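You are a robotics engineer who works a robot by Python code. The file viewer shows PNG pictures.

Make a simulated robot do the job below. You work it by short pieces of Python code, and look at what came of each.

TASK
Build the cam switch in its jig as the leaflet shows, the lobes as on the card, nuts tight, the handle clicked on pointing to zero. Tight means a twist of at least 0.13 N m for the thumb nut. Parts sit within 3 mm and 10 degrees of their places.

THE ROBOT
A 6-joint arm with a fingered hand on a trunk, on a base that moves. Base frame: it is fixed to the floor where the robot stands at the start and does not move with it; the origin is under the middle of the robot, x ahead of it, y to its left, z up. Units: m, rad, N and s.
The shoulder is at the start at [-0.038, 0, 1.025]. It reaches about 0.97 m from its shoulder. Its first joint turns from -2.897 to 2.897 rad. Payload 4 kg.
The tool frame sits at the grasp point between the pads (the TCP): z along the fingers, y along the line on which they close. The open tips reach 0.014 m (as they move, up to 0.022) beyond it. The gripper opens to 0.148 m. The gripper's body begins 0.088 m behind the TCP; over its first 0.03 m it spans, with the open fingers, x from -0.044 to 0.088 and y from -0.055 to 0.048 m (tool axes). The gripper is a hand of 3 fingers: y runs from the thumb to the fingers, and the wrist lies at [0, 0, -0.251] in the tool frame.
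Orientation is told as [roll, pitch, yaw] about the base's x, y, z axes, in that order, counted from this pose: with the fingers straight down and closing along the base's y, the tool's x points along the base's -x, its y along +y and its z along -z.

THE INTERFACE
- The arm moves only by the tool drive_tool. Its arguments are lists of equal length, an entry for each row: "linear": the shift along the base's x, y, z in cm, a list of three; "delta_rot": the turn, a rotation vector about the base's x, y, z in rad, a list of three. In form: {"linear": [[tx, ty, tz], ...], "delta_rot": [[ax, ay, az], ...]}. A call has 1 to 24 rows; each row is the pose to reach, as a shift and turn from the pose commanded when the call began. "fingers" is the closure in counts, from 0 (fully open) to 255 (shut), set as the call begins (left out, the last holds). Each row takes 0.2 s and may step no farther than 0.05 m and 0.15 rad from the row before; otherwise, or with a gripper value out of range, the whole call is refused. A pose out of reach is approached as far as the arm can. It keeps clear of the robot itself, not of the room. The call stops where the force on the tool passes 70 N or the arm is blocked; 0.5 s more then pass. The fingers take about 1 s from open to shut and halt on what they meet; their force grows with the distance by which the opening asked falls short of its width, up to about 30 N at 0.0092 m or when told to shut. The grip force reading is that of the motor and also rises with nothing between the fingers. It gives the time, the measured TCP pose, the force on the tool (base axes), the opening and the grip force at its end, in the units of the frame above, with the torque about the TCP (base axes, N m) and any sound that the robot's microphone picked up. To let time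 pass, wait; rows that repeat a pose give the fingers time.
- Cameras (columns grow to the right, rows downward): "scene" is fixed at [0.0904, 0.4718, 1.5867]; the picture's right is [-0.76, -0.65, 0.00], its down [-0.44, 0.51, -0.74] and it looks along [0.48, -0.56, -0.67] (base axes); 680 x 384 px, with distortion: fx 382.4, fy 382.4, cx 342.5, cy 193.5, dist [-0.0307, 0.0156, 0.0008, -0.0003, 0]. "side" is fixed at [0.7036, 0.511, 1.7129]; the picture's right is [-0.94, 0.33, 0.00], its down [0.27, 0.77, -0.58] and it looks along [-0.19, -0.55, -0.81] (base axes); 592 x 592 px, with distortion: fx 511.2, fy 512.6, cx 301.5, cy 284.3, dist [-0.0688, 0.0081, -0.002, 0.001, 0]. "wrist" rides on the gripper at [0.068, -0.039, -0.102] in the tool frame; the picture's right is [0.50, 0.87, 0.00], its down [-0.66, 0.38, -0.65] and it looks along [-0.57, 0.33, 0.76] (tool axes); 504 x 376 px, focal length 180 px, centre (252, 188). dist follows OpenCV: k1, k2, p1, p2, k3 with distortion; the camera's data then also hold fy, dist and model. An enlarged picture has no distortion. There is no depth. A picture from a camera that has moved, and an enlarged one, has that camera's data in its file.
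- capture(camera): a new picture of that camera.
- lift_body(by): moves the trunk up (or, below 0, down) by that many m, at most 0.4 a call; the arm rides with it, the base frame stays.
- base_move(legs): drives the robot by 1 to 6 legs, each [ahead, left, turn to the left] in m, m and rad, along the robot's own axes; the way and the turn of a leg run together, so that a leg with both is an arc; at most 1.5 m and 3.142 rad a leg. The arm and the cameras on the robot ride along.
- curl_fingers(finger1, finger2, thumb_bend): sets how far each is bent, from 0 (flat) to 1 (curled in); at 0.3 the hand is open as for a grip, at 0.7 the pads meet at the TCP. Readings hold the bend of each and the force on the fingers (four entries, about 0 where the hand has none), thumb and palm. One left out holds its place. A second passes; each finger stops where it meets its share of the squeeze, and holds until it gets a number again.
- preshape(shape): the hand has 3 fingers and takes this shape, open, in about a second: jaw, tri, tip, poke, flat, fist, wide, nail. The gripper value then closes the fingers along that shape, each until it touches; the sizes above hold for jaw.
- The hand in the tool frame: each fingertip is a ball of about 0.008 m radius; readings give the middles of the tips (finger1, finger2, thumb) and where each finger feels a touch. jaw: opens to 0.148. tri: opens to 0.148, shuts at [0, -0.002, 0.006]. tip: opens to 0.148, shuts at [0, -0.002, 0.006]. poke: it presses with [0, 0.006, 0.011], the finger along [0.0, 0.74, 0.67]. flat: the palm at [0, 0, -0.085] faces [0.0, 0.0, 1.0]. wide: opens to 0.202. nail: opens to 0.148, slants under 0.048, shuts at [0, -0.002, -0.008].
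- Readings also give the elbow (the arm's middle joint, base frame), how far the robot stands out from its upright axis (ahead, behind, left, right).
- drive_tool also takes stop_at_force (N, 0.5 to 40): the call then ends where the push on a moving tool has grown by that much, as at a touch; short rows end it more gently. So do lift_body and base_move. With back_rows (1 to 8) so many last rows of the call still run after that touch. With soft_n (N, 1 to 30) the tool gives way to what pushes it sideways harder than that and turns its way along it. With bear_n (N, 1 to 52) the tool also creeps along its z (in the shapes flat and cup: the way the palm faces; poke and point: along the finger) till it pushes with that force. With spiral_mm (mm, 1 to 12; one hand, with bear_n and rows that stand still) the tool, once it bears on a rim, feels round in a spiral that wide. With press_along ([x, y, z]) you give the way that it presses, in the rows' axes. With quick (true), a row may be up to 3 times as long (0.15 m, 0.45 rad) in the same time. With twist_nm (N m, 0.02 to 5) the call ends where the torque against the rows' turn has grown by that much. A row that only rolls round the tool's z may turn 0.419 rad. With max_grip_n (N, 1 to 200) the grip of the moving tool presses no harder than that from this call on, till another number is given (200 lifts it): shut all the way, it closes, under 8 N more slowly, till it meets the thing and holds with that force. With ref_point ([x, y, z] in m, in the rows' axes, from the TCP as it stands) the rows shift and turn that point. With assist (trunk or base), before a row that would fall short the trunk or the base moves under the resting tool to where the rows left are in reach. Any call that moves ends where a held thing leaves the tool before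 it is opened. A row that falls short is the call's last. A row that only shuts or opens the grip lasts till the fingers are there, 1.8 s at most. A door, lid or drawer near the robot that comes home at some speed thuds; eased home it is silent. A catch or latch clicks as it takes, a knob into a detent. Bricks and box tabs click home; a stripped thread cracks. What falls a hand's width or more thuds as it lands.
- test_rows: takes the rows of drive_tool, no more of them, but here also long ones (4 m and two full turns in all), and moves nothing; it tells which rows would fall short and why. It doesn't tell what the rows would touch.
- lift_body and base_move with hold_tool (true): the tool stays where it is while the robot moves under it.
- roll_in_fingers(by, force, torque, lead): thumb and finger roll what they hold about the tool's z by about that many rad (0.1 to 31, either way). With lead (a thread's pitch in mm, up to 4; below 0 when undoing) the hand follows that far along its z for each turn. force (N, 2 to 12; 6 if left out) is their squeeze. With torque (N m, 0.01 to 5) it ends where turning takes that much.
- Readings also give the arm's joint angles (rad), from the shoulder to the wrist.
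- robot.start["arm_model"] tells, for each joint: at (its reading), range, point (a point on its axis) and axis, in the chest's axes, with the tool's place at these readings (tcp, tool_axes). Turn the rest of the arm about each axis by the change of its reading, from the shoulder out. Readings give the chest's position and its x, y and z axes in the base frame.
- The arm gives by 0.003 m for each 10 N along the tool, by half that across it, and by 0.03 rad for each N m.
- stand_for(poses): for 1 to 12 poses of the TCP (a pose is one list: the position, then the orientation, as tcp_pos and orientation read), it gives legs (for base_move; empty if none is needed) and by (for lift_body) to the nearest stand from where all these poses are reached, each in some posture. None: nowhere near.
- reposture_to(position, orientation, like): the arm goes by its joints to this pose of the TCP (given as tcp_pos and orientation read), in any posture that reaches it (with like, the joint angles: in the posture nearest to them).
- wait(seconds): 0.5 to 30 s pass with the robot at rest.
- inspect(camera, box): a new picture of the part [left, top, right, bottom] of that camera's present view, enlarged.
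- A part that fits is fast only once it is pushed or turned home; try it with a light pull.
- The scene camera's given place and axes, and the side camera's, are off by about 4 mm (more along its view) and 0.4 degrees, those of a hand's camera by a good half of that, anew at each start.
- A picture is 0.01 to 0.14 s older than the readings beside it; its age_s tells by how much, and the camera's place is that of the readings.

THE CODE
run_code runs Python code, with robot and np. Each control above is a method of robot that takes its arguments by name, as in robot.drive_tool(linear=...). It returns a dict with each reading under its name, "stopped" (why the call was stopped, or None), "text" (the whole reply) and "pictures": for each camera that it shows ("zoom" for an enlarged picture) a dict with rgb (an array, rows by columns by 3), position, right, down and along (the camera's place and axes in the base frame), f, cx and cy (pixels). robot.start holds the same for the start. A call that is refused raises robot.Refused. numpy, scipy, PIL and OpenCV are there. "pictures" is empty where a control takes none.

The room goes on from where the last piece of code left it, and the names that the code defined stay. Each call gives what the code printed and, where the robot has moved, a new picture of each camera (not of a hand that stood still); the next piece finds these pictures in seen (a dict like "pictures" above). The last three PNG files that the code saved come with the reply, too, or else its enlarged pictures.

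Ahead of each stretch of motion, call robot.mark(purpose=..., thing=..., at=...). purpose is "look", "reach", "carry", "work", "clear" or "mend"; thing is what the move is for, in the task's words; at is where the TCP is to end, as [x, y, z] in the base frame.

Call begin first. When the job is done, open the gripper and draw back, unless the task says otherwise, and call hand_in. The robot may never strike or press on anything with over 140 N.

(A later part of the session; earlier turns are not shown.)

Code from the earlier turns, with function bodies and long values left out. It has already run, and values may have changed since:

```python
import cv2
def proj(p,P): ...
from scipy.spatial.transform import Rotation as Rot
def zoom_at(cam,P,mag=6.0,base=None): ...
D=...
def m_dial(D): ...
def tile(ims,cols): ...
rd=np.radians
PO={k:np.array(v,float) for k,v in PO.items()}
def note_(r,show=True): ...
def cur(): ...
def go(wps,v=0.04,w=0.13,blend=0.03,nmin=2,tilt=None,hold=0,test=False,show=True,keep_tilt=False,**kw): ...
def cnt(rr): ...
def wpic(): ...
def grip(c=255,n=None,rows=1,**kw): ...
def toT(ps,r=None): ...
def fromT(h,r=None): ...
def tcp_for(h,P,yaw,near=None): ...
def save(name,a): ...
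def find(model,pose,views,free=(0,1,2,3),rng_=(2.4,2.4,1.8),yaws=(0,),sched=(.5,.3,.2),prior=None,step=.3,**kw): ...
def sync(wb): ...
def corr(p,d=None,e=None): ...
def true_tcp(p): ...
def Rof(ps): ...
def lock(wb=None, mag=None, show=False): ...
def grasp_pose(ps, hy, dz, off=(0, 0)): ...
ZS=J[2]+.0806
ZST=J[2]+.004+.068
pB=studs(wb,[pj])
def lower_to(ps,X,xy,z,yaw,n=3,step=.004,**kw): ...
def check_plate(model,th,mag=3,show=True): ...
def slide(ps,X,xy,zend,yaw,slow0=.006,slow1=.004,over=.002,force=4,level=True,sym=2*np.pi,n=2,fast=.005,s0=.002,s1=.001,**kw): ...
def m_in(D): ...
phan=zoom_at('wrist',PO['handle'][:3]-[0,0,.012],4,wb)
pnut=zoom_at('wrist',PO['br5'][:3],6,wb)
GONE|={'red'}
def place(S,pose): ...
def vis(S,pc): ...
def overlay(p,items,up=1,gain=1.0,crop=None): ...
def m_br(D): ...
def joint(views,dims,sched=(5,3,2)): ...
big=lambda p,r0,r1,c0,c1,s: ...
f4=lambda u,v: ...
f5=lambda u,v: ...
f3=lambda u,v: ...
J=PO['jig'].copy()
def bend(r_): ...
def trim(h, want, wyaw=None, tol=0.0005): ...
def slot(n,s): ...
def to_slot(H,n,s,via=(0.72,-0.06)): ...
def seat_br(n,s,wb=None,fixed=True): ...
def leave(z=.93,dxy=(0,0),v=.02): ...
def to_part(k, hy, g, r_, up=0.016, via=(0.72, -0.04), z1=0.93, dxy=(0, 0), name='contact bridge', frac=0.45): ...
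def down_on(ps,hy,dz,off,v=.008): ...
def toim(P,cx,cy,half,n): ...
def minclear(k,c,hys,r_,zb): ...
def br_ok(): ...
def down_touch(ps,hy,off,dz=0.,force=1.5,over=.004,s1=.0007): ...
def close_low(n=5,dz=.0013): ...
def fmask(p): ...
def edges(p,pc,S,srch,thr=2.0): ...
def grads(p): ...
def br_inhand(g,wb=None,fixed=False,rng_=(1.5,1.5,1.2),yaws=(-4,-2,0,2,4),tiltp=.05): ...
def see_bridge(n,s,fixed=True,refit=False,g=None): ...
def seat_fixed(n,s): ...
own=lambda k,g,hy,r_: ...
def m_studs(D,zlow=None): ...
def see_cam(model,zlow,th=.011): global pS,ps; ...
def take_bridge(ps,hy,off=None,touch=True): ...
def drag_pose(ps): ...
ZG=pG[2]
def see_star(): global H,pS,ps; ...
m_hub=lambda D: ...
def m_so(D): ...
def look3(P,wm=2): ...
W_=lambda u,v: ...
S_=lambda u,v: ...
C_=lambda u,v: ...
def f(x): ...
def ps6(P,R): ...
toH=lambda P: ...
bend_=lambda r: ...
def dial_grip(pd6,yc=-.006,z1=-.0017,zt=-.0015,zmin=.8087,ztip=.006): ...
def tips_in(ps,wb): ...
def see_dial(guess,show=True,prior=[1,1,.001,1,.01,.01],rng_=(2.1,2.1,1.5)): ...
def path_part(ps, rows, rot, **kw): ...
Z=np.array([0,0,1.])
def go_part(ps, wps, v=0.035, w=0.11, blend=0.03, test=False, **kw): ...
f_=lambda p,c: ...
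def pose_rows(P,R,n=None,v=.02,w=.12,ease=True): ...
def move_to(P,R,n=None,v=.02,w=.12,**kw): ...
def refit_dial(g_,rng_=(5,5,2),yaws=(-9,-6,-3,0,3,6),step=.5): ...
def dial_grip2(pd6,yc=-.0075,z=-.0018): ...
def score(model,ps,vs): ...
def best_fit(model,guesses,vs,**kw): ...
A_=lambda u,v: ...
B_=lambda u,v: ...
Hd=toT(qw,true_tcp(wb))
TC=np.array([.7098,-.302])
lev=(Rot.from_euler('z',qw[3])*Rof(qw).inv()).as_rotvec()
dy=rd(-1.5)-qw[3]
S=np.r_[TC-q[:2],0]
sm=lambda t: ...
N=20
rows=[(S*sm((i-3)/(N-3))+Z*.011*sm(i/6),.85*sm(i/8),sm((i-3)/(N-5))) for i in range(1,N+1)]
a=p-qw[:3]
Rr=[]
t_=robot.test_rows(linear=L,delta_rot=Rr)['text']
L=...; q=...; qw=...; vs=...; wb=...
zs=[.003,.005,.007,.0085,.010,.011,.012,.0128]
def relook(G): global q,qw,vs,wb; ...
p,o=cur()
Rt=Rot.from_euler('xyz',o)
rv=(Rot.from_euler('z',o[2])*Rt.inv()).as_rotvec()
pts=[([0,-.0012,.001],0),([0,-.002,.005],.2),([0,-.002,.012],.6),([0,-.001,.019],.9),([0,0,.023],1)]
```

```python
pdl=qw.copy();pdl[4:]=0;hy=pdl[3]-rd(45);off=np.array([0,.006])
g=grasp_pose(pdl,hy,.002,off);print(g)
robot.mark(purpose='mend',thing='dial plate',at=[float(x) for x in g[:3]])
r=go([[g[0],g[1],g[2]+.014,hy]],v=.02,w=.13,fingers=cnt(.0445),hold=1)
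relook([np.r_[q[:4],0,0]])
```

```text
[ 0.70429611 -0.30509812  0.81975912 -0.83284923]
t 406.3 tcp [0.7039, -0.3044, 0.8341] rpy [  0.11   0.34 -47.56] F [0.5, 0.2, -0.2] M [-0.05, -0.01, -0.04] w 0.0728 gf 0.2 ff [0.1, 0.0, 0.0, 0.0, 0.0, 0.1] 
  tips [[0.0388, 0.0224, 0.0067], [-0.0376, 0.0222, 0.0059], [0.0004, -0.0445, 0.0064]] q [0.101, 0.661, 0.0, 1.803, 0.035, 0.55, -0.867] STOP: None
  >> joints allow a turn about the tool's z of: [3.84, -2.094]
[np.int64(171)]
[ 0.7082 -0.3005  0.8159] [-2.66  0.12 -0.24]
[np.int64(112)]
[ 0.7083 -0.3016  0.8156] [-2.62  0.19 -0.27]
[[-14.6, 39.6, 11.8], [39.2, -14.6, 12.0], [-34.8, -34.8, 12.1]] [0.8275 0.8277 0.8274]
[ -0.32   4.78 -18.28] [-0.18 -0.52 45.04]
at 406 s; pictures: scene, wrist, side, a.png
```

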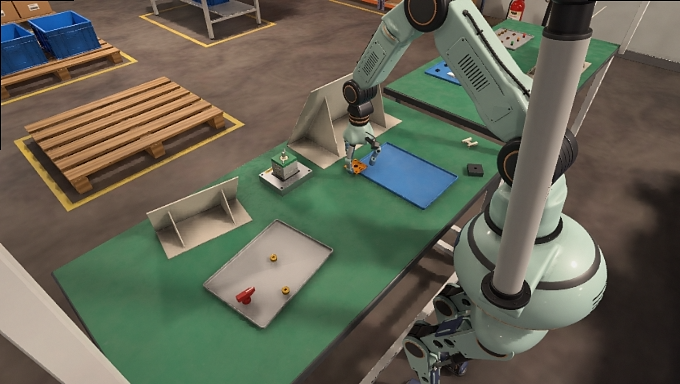

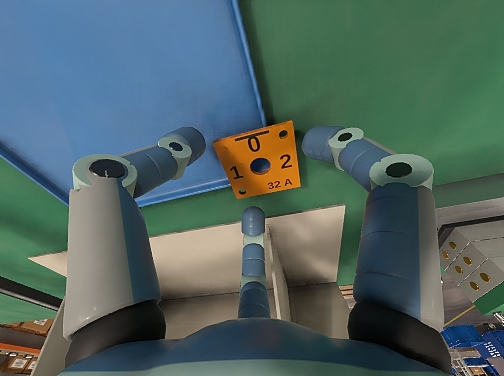

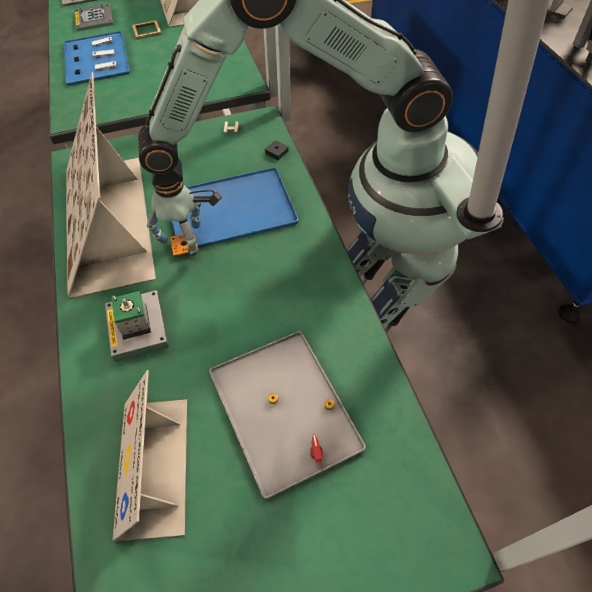

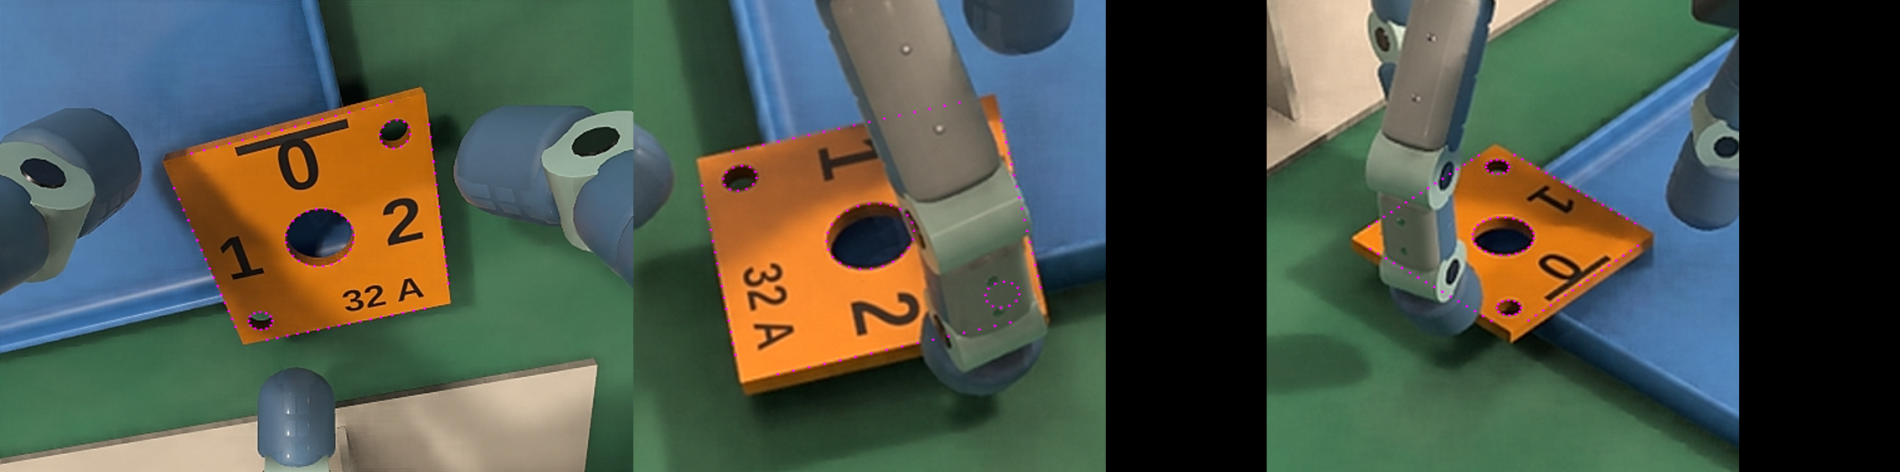

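```python
p,o=cur();sh=Rot.from_euler('z',o[2]).apply([-.0002,-.0011,0])
zs=[.003,.007,.011,.013,.0139,.0139]
r=note_(robot.drive_tool(linear=[((sh*min(1,(i+1)/2)-Z*z)*100).tolist() for i,z in enumerate(zs)],delta_rot=[[0,0,0]]*len(zs),stop_at_force=2))
relook([np.r_[q[:4],0,0]])
```

```text
t 407.6 tcp [0.7022, -0.303, 0.8208] rpy [  0.17   0.4  -47.5 ] F [1.3, -0.2, 0.5] M [0.04, -0.01, 0.02] w 0.0728 gf 0.0 ff [0.0, 0.0, 0.0, 0.1, 0.0, 0.0] 
  tips [[0.0388, 0.0224, 0.0067], [-0.0376, 0.0222, 0.0059], [0.0004, -0.0445, 0.0064]] q [0.101, 0.688, 0.0, 1.803, 0.038, 0.522, -0.871] STOP: None
  >> joints allow a turn about the tool's z of: [3.84, -2.094]
[np.int64(165)]
[ 0.7083 -0.3008  0.8157] [-2.84  0.04 -0.03]
[np.int64(111)]
[ 0.7099 -0.3007  0.8163] [-2.6   0.15 -0.3 ]
[[-16.1, 39.3, -2.0], [37.8, -14.8, -1.8], [-36.2, -35.1, -1.8]] [0.8143 0.8146 0.8142]
[ 0.36  5.96 -4.44] [-0.22 -0.48 44.99]
at 408 s; pictures: scene, wrist, side, a.png
```

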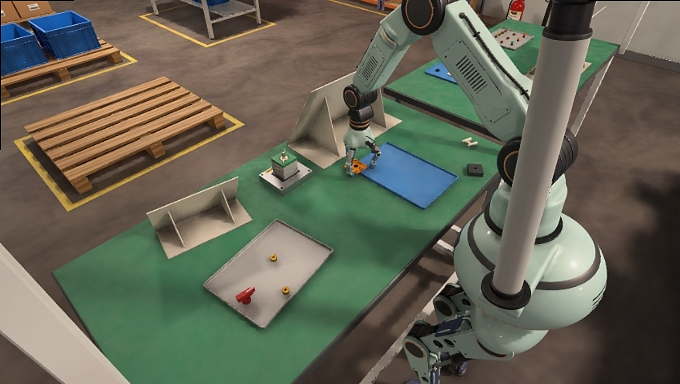

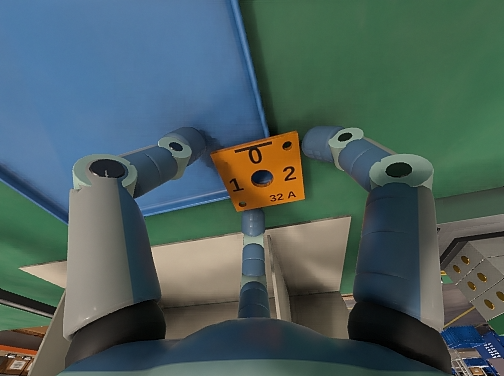

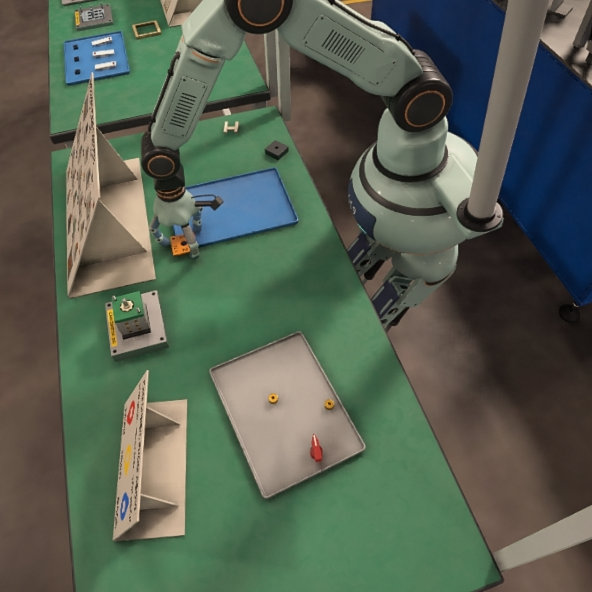

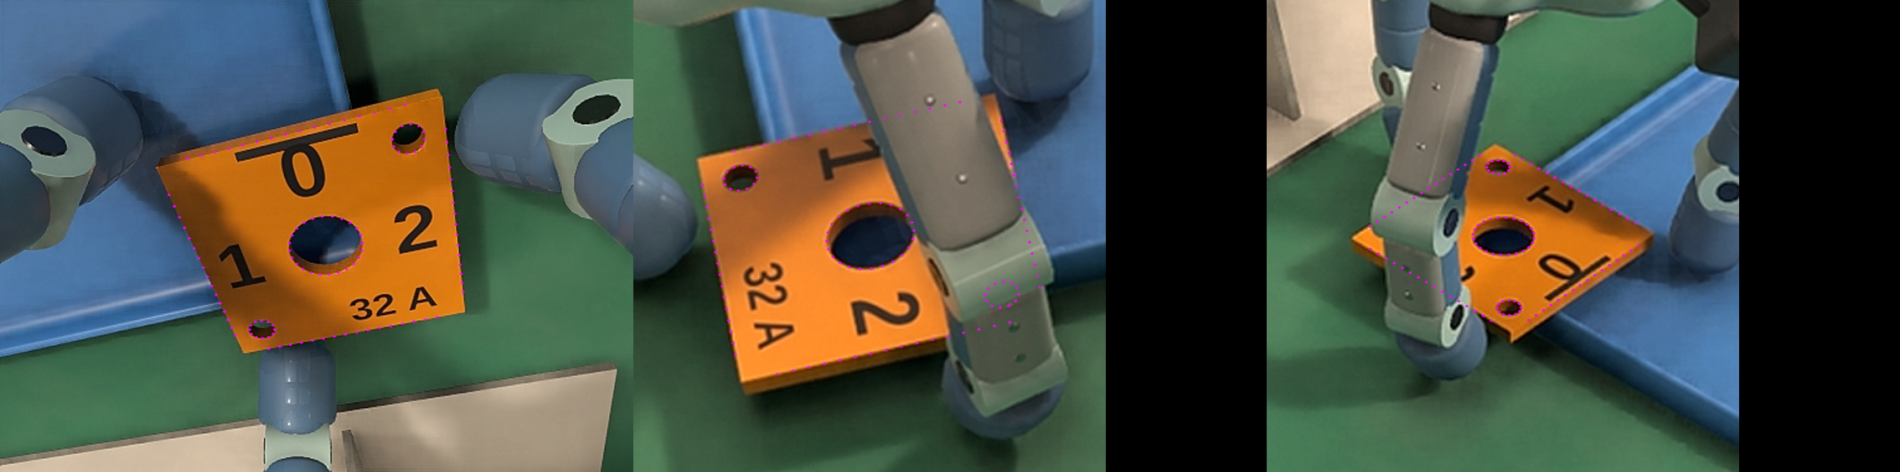

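```python
r=grip(cnt(.0365),6,rows=3);print(r['bend'])
relook([np.r_[q[:4],0,0]])
```

```text
t 409.0 tcp [0.7023, -0.3031, 0.8209] rpy [  0.17   0.4  -47.5 ] F [-0.5, -0.3, -0.7] M [0.03, -0.02, 0.01] w 0.0626 gf 6.1 ff [5.1, 5.2, 0.1, 0.0, 6.3, 0.0] 
  tips [[0.0333, 0.0192, 0.0061], [-0.0343, 0.0207, 0.0064], [-0.0001, -0.0395, 0.0058]] q [0.101, 0.688, 0.0, 1.803, 0.038, 0.522, -0.871] STOP: None
  >> mean force: [0.02, -0.03, -0.02] | touch: [[0.0299, 0.0159, 0.0057], [-0.0296, 0.0162, 0.0065], [0.0002, -0.0333, 0.0063]] | joints allow a turn about the tool's z of: [3.84, -2.094]
[0.53, 0.53, 0.53]
[np.int64(165)]
[ 0.7083 -0.301   0.8161] [-2.92  0.02 -0.12]
[np.int64(106)]
[ 0.71   -0.3012  0.8163] [-2.74  0.05 -0.11]
[[-14.6, 33.5, -1.4], [34.4, -13.1, -2.2], [-32.3, -31.7, -1.4]] [0.8149 0.8141 0.8148]
[ 0.64  5.7  -4.46] [-0.33 -0.29 44.84]
at 409 s; pictures: scene, wrist, side, a.png
```

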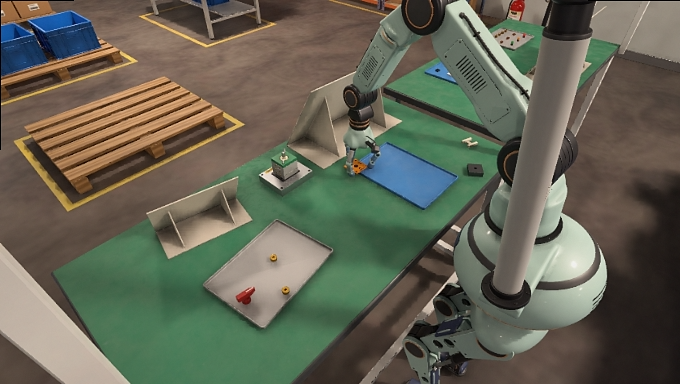

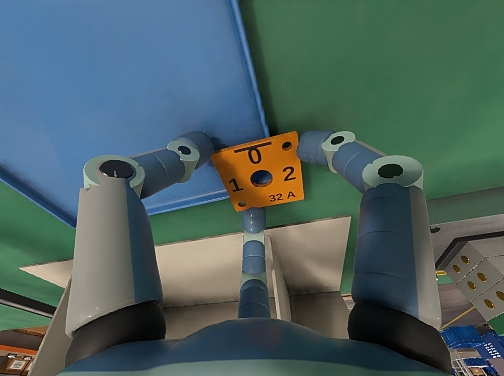

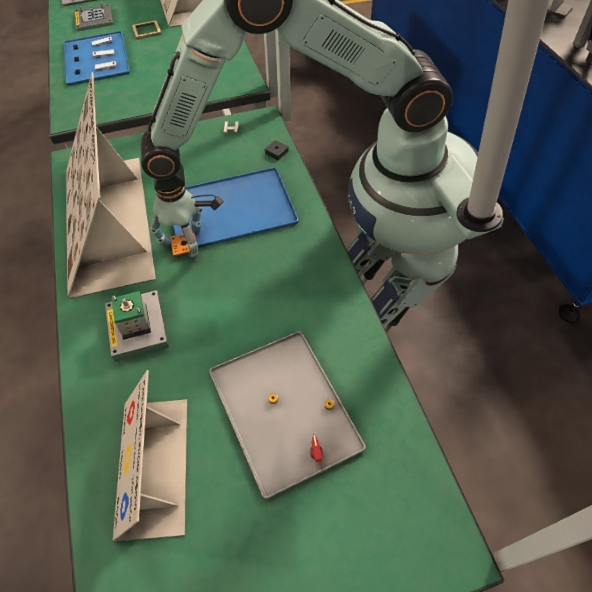

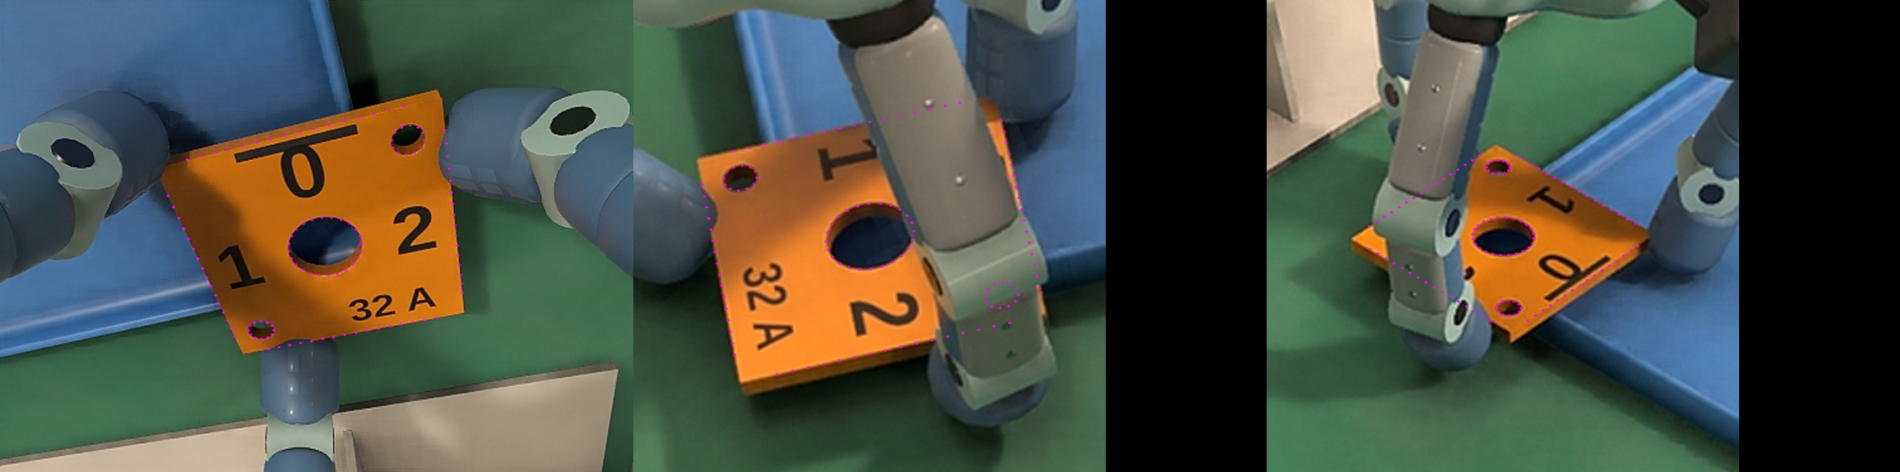

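```python
GONE.add('dial');H=toT(qw,true_tcp(wb));H0=H
robot.mark(purpose='carry',thing='dial plate',at=[float(J[0]-.004),float(J[1]-.004),0.894])
r=note_(robot.drive_tool(linear=[[0,0,.3],[0,0,.9],[0,0,1.6],[0,0,2.0]],delta_rot=[[0,0,0]]*4))
wb=wpic();pd3,wb=see_dial(fromT(H,true_tcp(wb)),prior=[1,1,.002,1,.05,.05],rng_=(1.5,1.5,1.5));H=toT(pd3,true_tcp(wb))
for h_ in (H0,H): print((h_[0]*1e3).round(2),np.degrees(h_[1].as_euler('xyz')).round(2))
```

```text
t 410.2 tcp [0.7029, -0.3037, 0.8396] rpy [  0.11   0.29 -47.56] F [0.1, -0.4, -0.4] M [0.02, -0.01, -0.01] w 0.0626 gf 6.2 ff [5.2, 5.1, 0.0, 0.0, 6.1, 0.0] 
  tips [[0.0333, 0.0192, 0.0061], [-0.0343, 0.0207, 0.0064], [-0.0001, -0.0395, 0.0058]] q [0.101, 0.644, 0.0, 1.812, 0.035, 0.557, -0.869] STOP: None
  >> touch: [[0.0301, 0.0167, 0.0055], [-0.0307, 0.0158, 0.0056], [0.0006, -0.0331, 0.0059]] | joints allow a turn about the tool's z of: [3.84, -2.094]
pose [ 0.7089 -0.3019  0.8356] yaw [-2.75  0.14 -0.11] n 111 inl 0.97 med 0.36 {}
tips in dial frame [[-14.6, 33.5, -1.5], [34.4, -13.1, -2.2], [-32.3, -31.7, -1.3]] z [0.8342 0.8335 0.8342]
[ 0.64  5.7  -4.46] [-0.33 -0.29 44.84]
[ 0.66  5.69 -4.44] [-0.19 -0.26 44.83]
at 410 s; pictures: scene, wrist, side, a.png
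```

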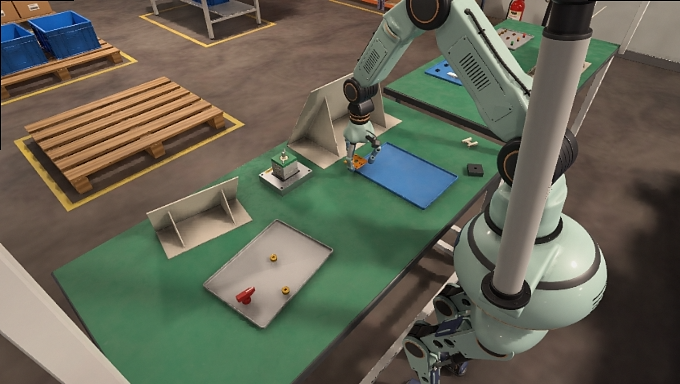

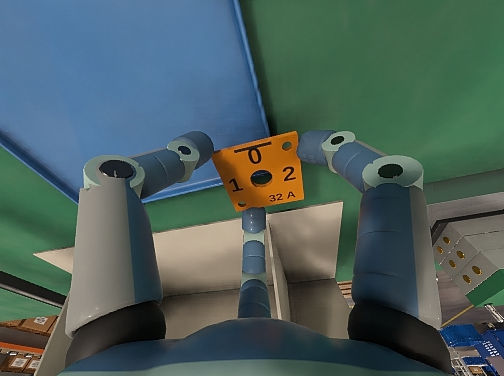

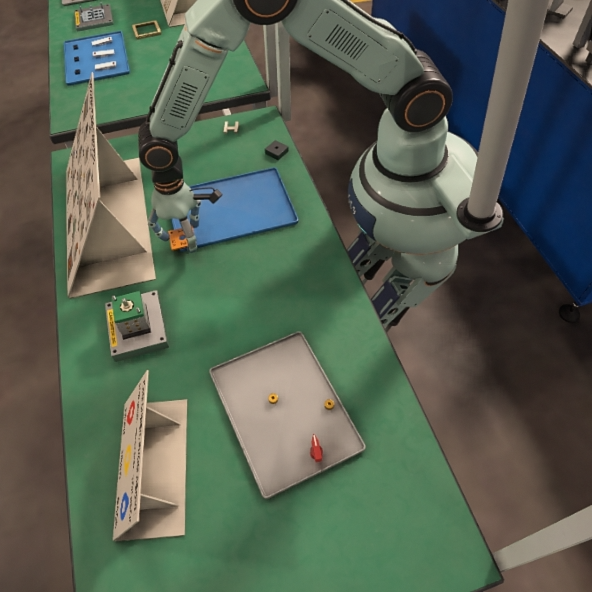

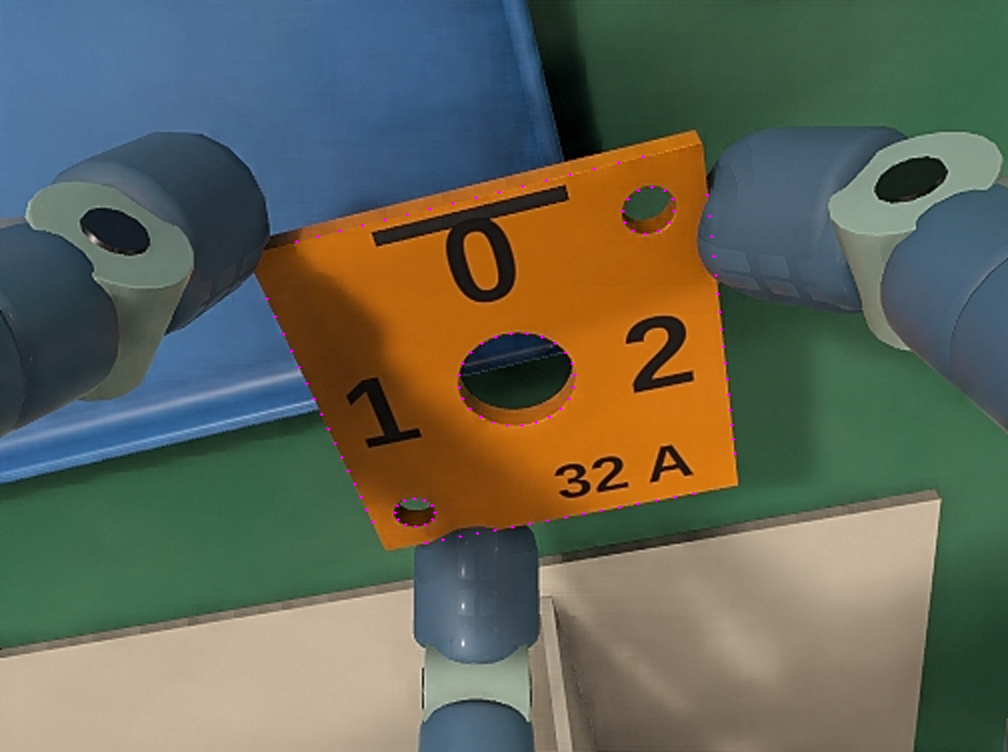

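```python
yw=(pB[3]+np.pi/2)%np.pi-np.pi/2
tg=tcp_for(H,[J[0],J[1],ZS+.004+.005],yw);p,o=cur();print(tg)
W=[[p[0],p[1]+.02,p[2]+.03,o[2]],[.725,-.135,.935,tg[3]],[tg[0],tg[1],.935,tg[3]],tg]
r=go(W,v=.026,blend=[.02,.06,.008])
if not r['stopped']: ps=check_plate(m_dial,.004,mag=2.4)
```

```text
[ 0.84170599 -0.12257575  0.91973964 -0.80971939]
t 413.5 tcp [0.8408, -0.1208, 0.9188] rpy [ -0.29   0.11 -46.64] F [0.2, -0.3, -0.5] M [0.0, -0.02, 0.01] w 0.0626 gf 5.8 ff [5.3, 5.3, 0.0, 0.1, 6.9, 0.1] 
  tips [[0.0352, 0.0196, 0.0061], [-0.0343, 0.0207, 0.0064], [-0.0001, -0.0395, 0.0058]] q [-0.208, 0.85, 0.0, 1.089, -0.03, 1.077, -0.534] STOP: None
  >> touch: [[0.0307, 0.0143, 0.0057], [-0.03, 0.0167, 0.0062], [-0.0001, -0.0341, 0.0067]] | joints allow a turn about the tool's z of: [3.491, -2.443]
lock [ 0.65  0.66  0.11 -0.05  0.07  0.13] n 83 / 144
pose [ 0.8458 -0.1184  0.9148] yaw [-1.52 -0.38  0.06] n 284 inl 0.89 med 0.62 {}
in hand mm [ 0.66  5.44 -4.64] [-0.43 -0.31 45.08]
bottom-studs mm [-0.59  0.78 13.15] yaw 0.05 top-jig 89.15
at 414 s; pictures: scene, wrist, side, a.png
```

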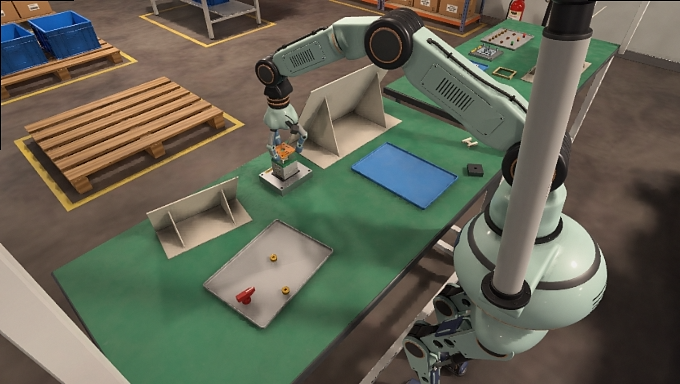

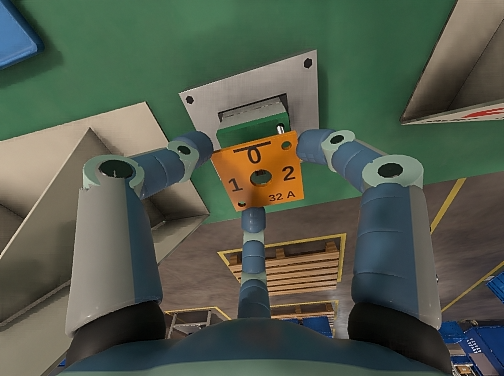

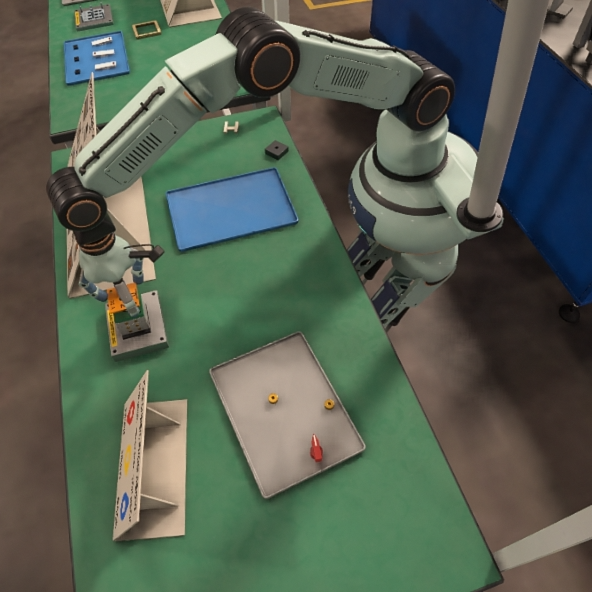

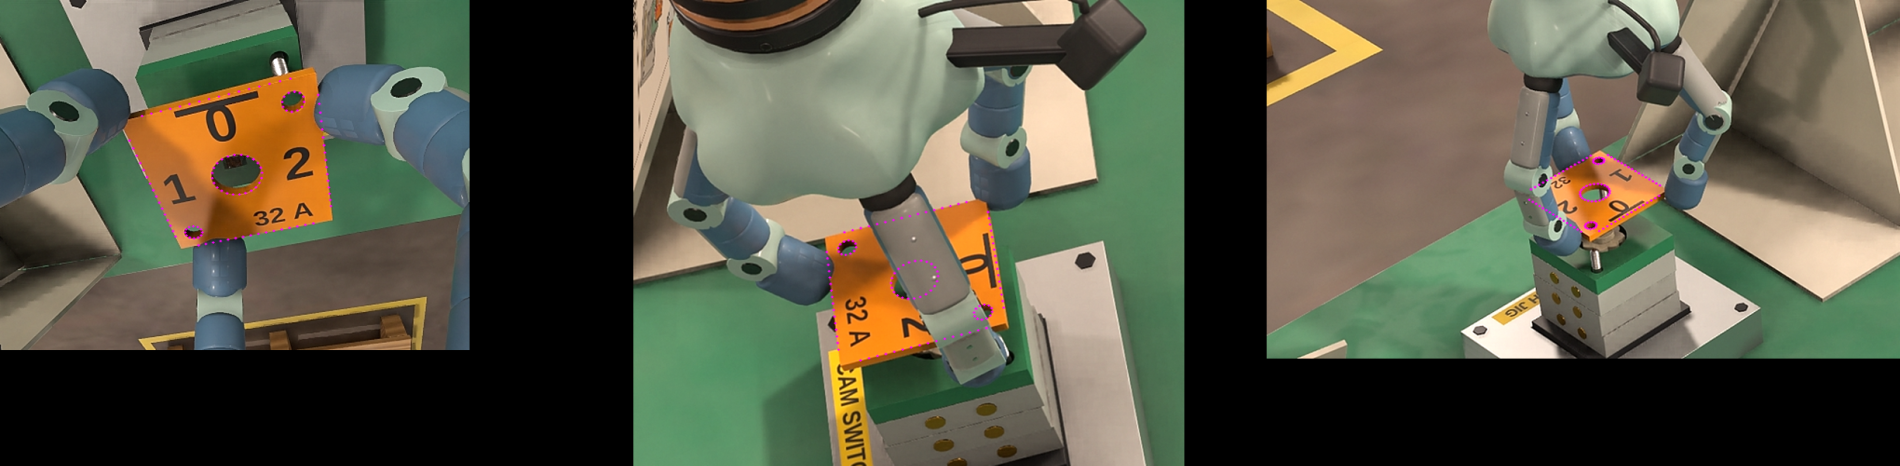

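```python
r=lower_to(ps,[0,0,-.004],pB[:2],ZST+.002,yw,n=1,step=.003,stop_at_force=3)
ps=check_plate(m_dial,.004,mag=2.4)
```

```text
shift mm [ 0.59 -0.78 -0.5 ] turn deg [ 0.38 -0.06 -0.05]
t 414.9 tcp [0.8404, -0.1224, 0.9084] rpy [  0.06   0.11 -46.58] F [0.6, -0.8, -0.2] M [0.0, 0.0, -0.04] w 0.0626 gf 6.2 ff [5.3, 5.2, 0.0, 0.1, 6.9, 0.0] 
  tips [[0.0352, 0.0196, 0.0061], [-0.0343, 0.0207, 0.0064], [-0.0001, -0.0395, 0.0058]] q [-0.206, 0.866, 0.0, 1.091, -0.031, 1.058, -0.534] STOP: None
  >> touch: [[0.0309, 0.0146, 0.0059], [-0.0297, 0.0157, 0.0059], [0.0, -0.0329, 0.0062]] | joints allow a turn about the tool's z of: [3.491, -2.443]
lock [ 0.6  -0.41  0.9  -0.05  0.07 -0.04] n 92 / 144
pose [ 0.8472 -0.1194  0.9037] yaw [-1.5  -0.53 -0.02] n 273 inl 0.93 med 0.64 {}
in hand mm [ 0.69  5.48 -4.83] [-0.68 -0.23 45.09]
bottom-studs mm [ 0.81 -0.19  2.05] yaw 0.07 top-jig 78.05
at 415 s; pictures: scene, wrist, side, a.png
```

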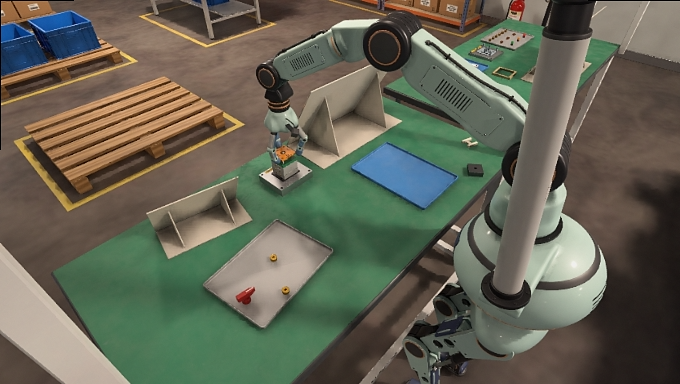

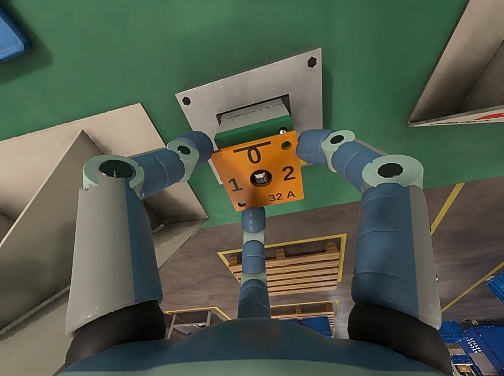

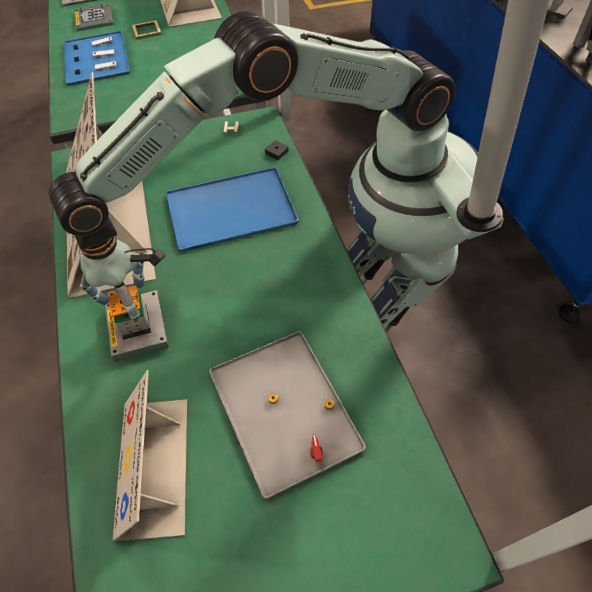

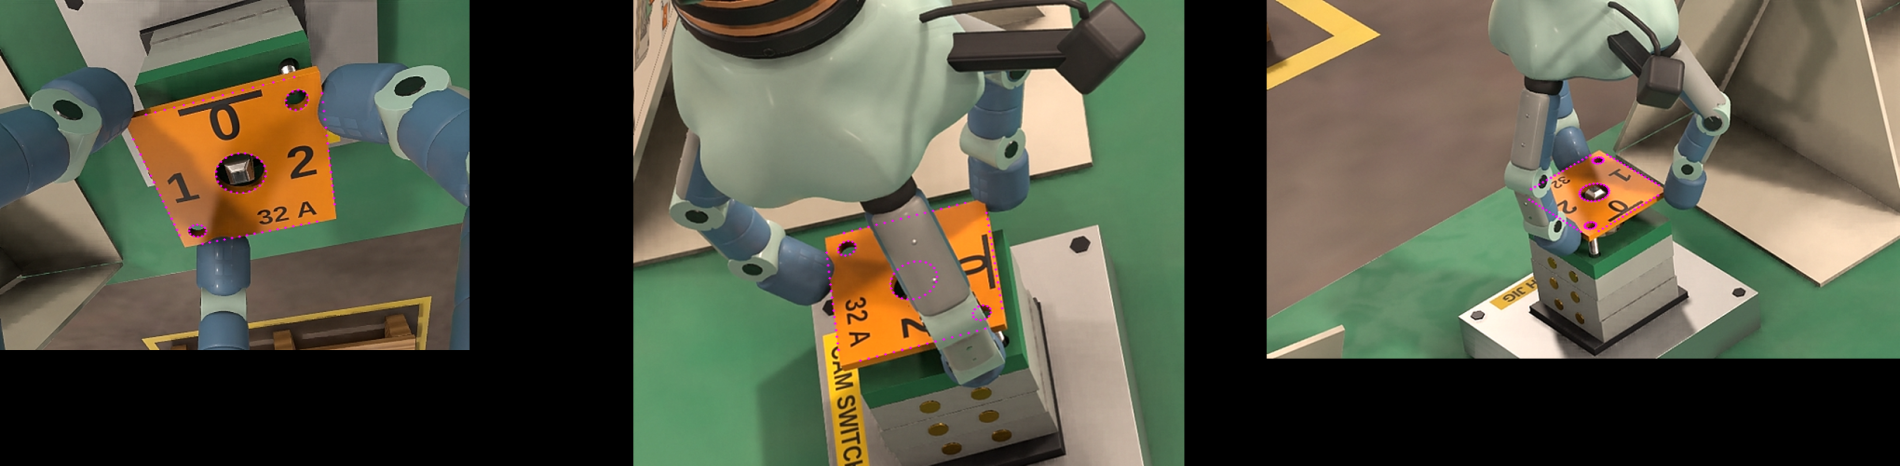

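```python
r=slide(ps,[0,0,-.004],pB[:2],ZG,yw,sym=2*np.pi,n=1,slow0=.008,slow1=.004,over=.001,force=4,s0=.0015,level=False)
ps=check_plate(m_dial,.004,mag=2.4)
```

```text
shift mm [-0.81  0.19  0.  ] turn [ 0.    0.   -0.07] down 14.9
t 418.0 tcp [0.841, -0.1215, 0.8929] rpy [  0.06   0.11 -46.58] F [0.1, 0.2, 1.1] M [0.01, 0.05, -0.02] w 0.0627 gf 6.2 ff [5.1, 5.3, 0.0, 0.1, 6.8, 0.1] 
  tips [[0.0343, 0.0184, 0.006], [-0.0338, 0.0185, 0.0061], [-0.0001, -0.0395, 0.0058]] q [-0.206, 0.883, 0.0, 1.103, -0.031, 1.028, -0.534] STOP: None
  >> touch: [[0.0305, 0.0149, 0.0056], [-0.0301, 0.0149, 0.0058], [0.0005, -0.0343, 0.0056]] | joints allow a turn about the tool's z of: [3.491, -2.443]
lock [ 0.55  0.49 -0.06  0.03  0.07  0.42] n 116 / 144
pose [ 0.8459 -0.1189  0.8891] yaw [-1.76 -0.3  -0.19] n 284 inl 0.85 med 0.63 {}
in hand mm [ 0.61  5.25 -4.4 ] [-0.24 -0.41 44.89]
bottom-studs mm [ -0.5    0.27 -12.55] yaw -0.19 top-jig 63.45
at 418 s; pictures: scene, wrist, side, a.png
```

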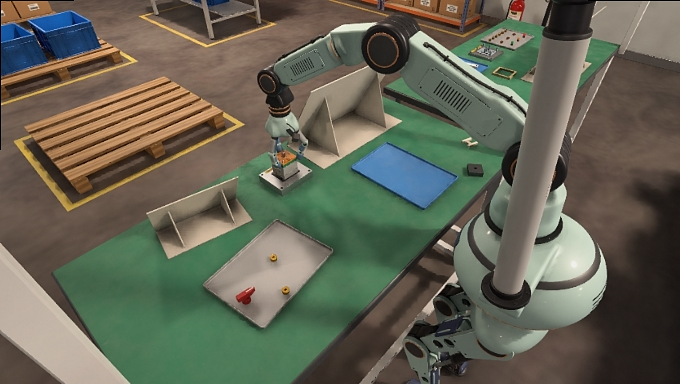

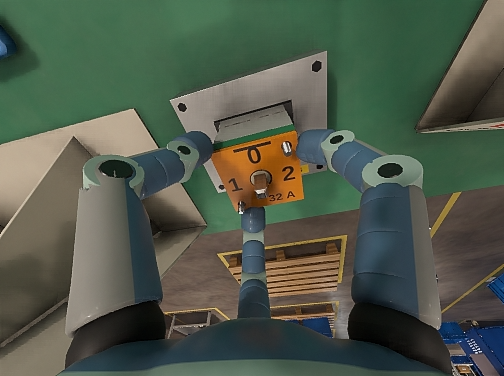

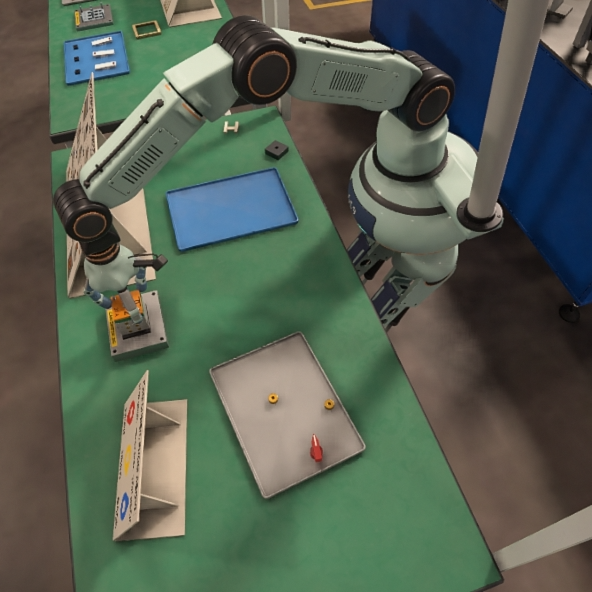

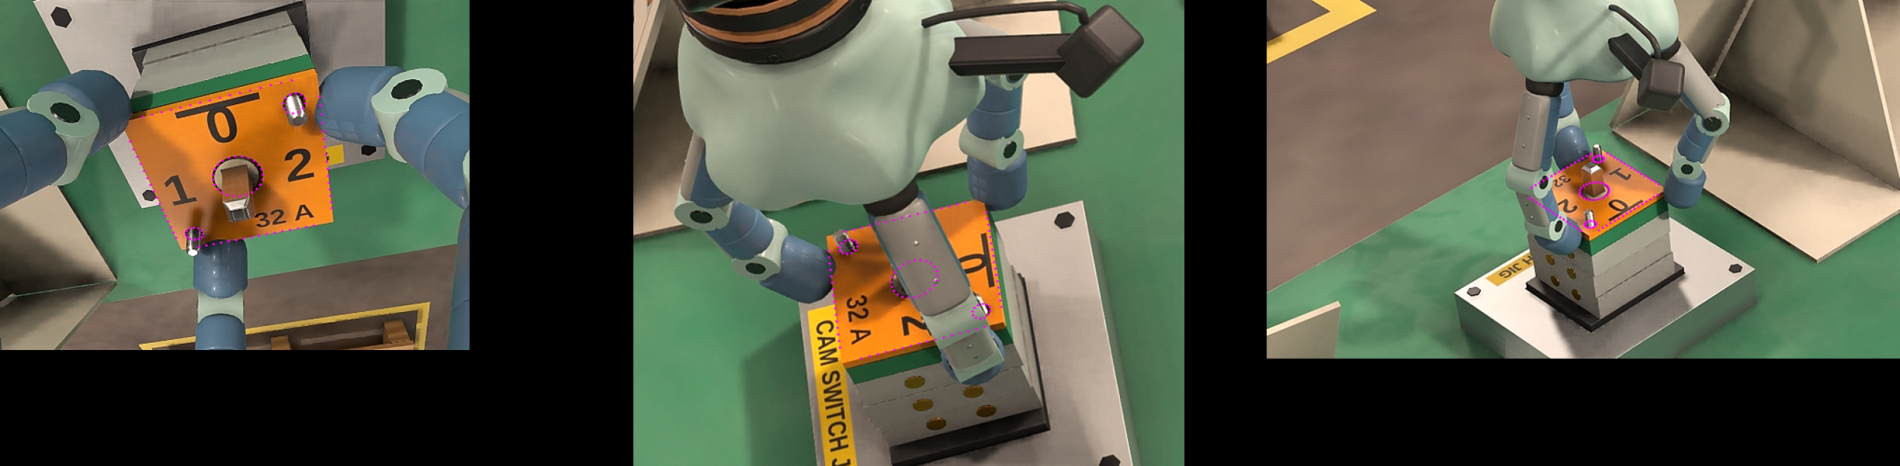

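```python
p,o=cur();robot.mark(purpose='clear',thing='dial plate',at=[float(p[0]),float(p[1]),0.93])
r=note_(robot.drive_tool(linear=[[0,0,0],[0,0,.15],[0,0,.7],[0,0,1.7],[0,0,2.9],[0,0,3.6],[0,0,3.8]],delta_rot=[[0,0,0]]*7,fingers=cnt(.046)))
wb,pj=lock()
g_=np.r_[J[:2],ZG+.004,yw,0,0];vs=[zoom_at('wrist',g_[:3],3,wb),zoom_at('side',g_[:3]),zoom_at('scene',g_[:3])]
pDial=find(m_dial,g_,vs,free=range(6),rng_=(1.5,1.5,1.5),prior=[1,1,1,1,.02,.02]);print('top-jig',(pDial[2]-J[2])*1e3,(pDial[:2]-J[:2])*1e3)
save('a.png',tile([overlay(vs[0],[place(m_dial(D),pDial)],1.5,1.2)]+[overlay(p_,[place(m_dial(D),pDial)],2.5,1.2,564) for p_ in vs[1:]],3))
ims=[]
for k in ('nut1','nut2'):
    for cam in ('side','scene'):
        v=zoom_at(cam,PO[k][:3]);u,v_=proj(corr(v),PO[k][:3])[0];ims.append(cv2.resize(v['rgb'][int(v_)-40:int(v_)+55,int(u)-47:int(u)+48],None,fx=4.8,fy=4.8,interpolation=cv2.INTER_CUBIC))
save('b.png',tile(ims,4))
save('c.png',tile([cv2.resize(pnut['rgb'],None,fx=1.8,fy=1.8),cv2.resize(phan['rgb'],None,fx=1.8,fy=1.8)],2))
```

```text
t 420.3 tcp [0.8399, -0.1232, 0.9305] rpy [  0.11   0.4  -46.52] F [0.0, -0.1, -0.3] M [0.0, 0.01, 0.01] w 0.0754 gf 0.1 ff [0.0, 0.0, 0.0, 0.0, 0.0, 0.0] 
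  tips [[0.0397, 0.0234, 0.0062], [-0.0402, 0.0236, 0.0053], [0.0005, -0.0459, 0.0064]] q [-0.204, 0.833, 0.0, 1.089, -0.021, 1.093, -0.543] STOP: None
  >> joints allow a turn about the tool's z of: [3.491, -2.443]
lock [-0.05 -1.05  0.19 -0.02  0.16  0.84] n 112 / 144
pose [ 0.8461 -0.1189  0.889 ] yaw [-3.59 -0.1  -0.37] n 301 inl 0.86 med 0.54 {}
top-jig 63.266433204750115 [-0.18890445  0.26252719]
at 420 s; pictures: scene, wrist, side, a.png, b.png, c.png
```

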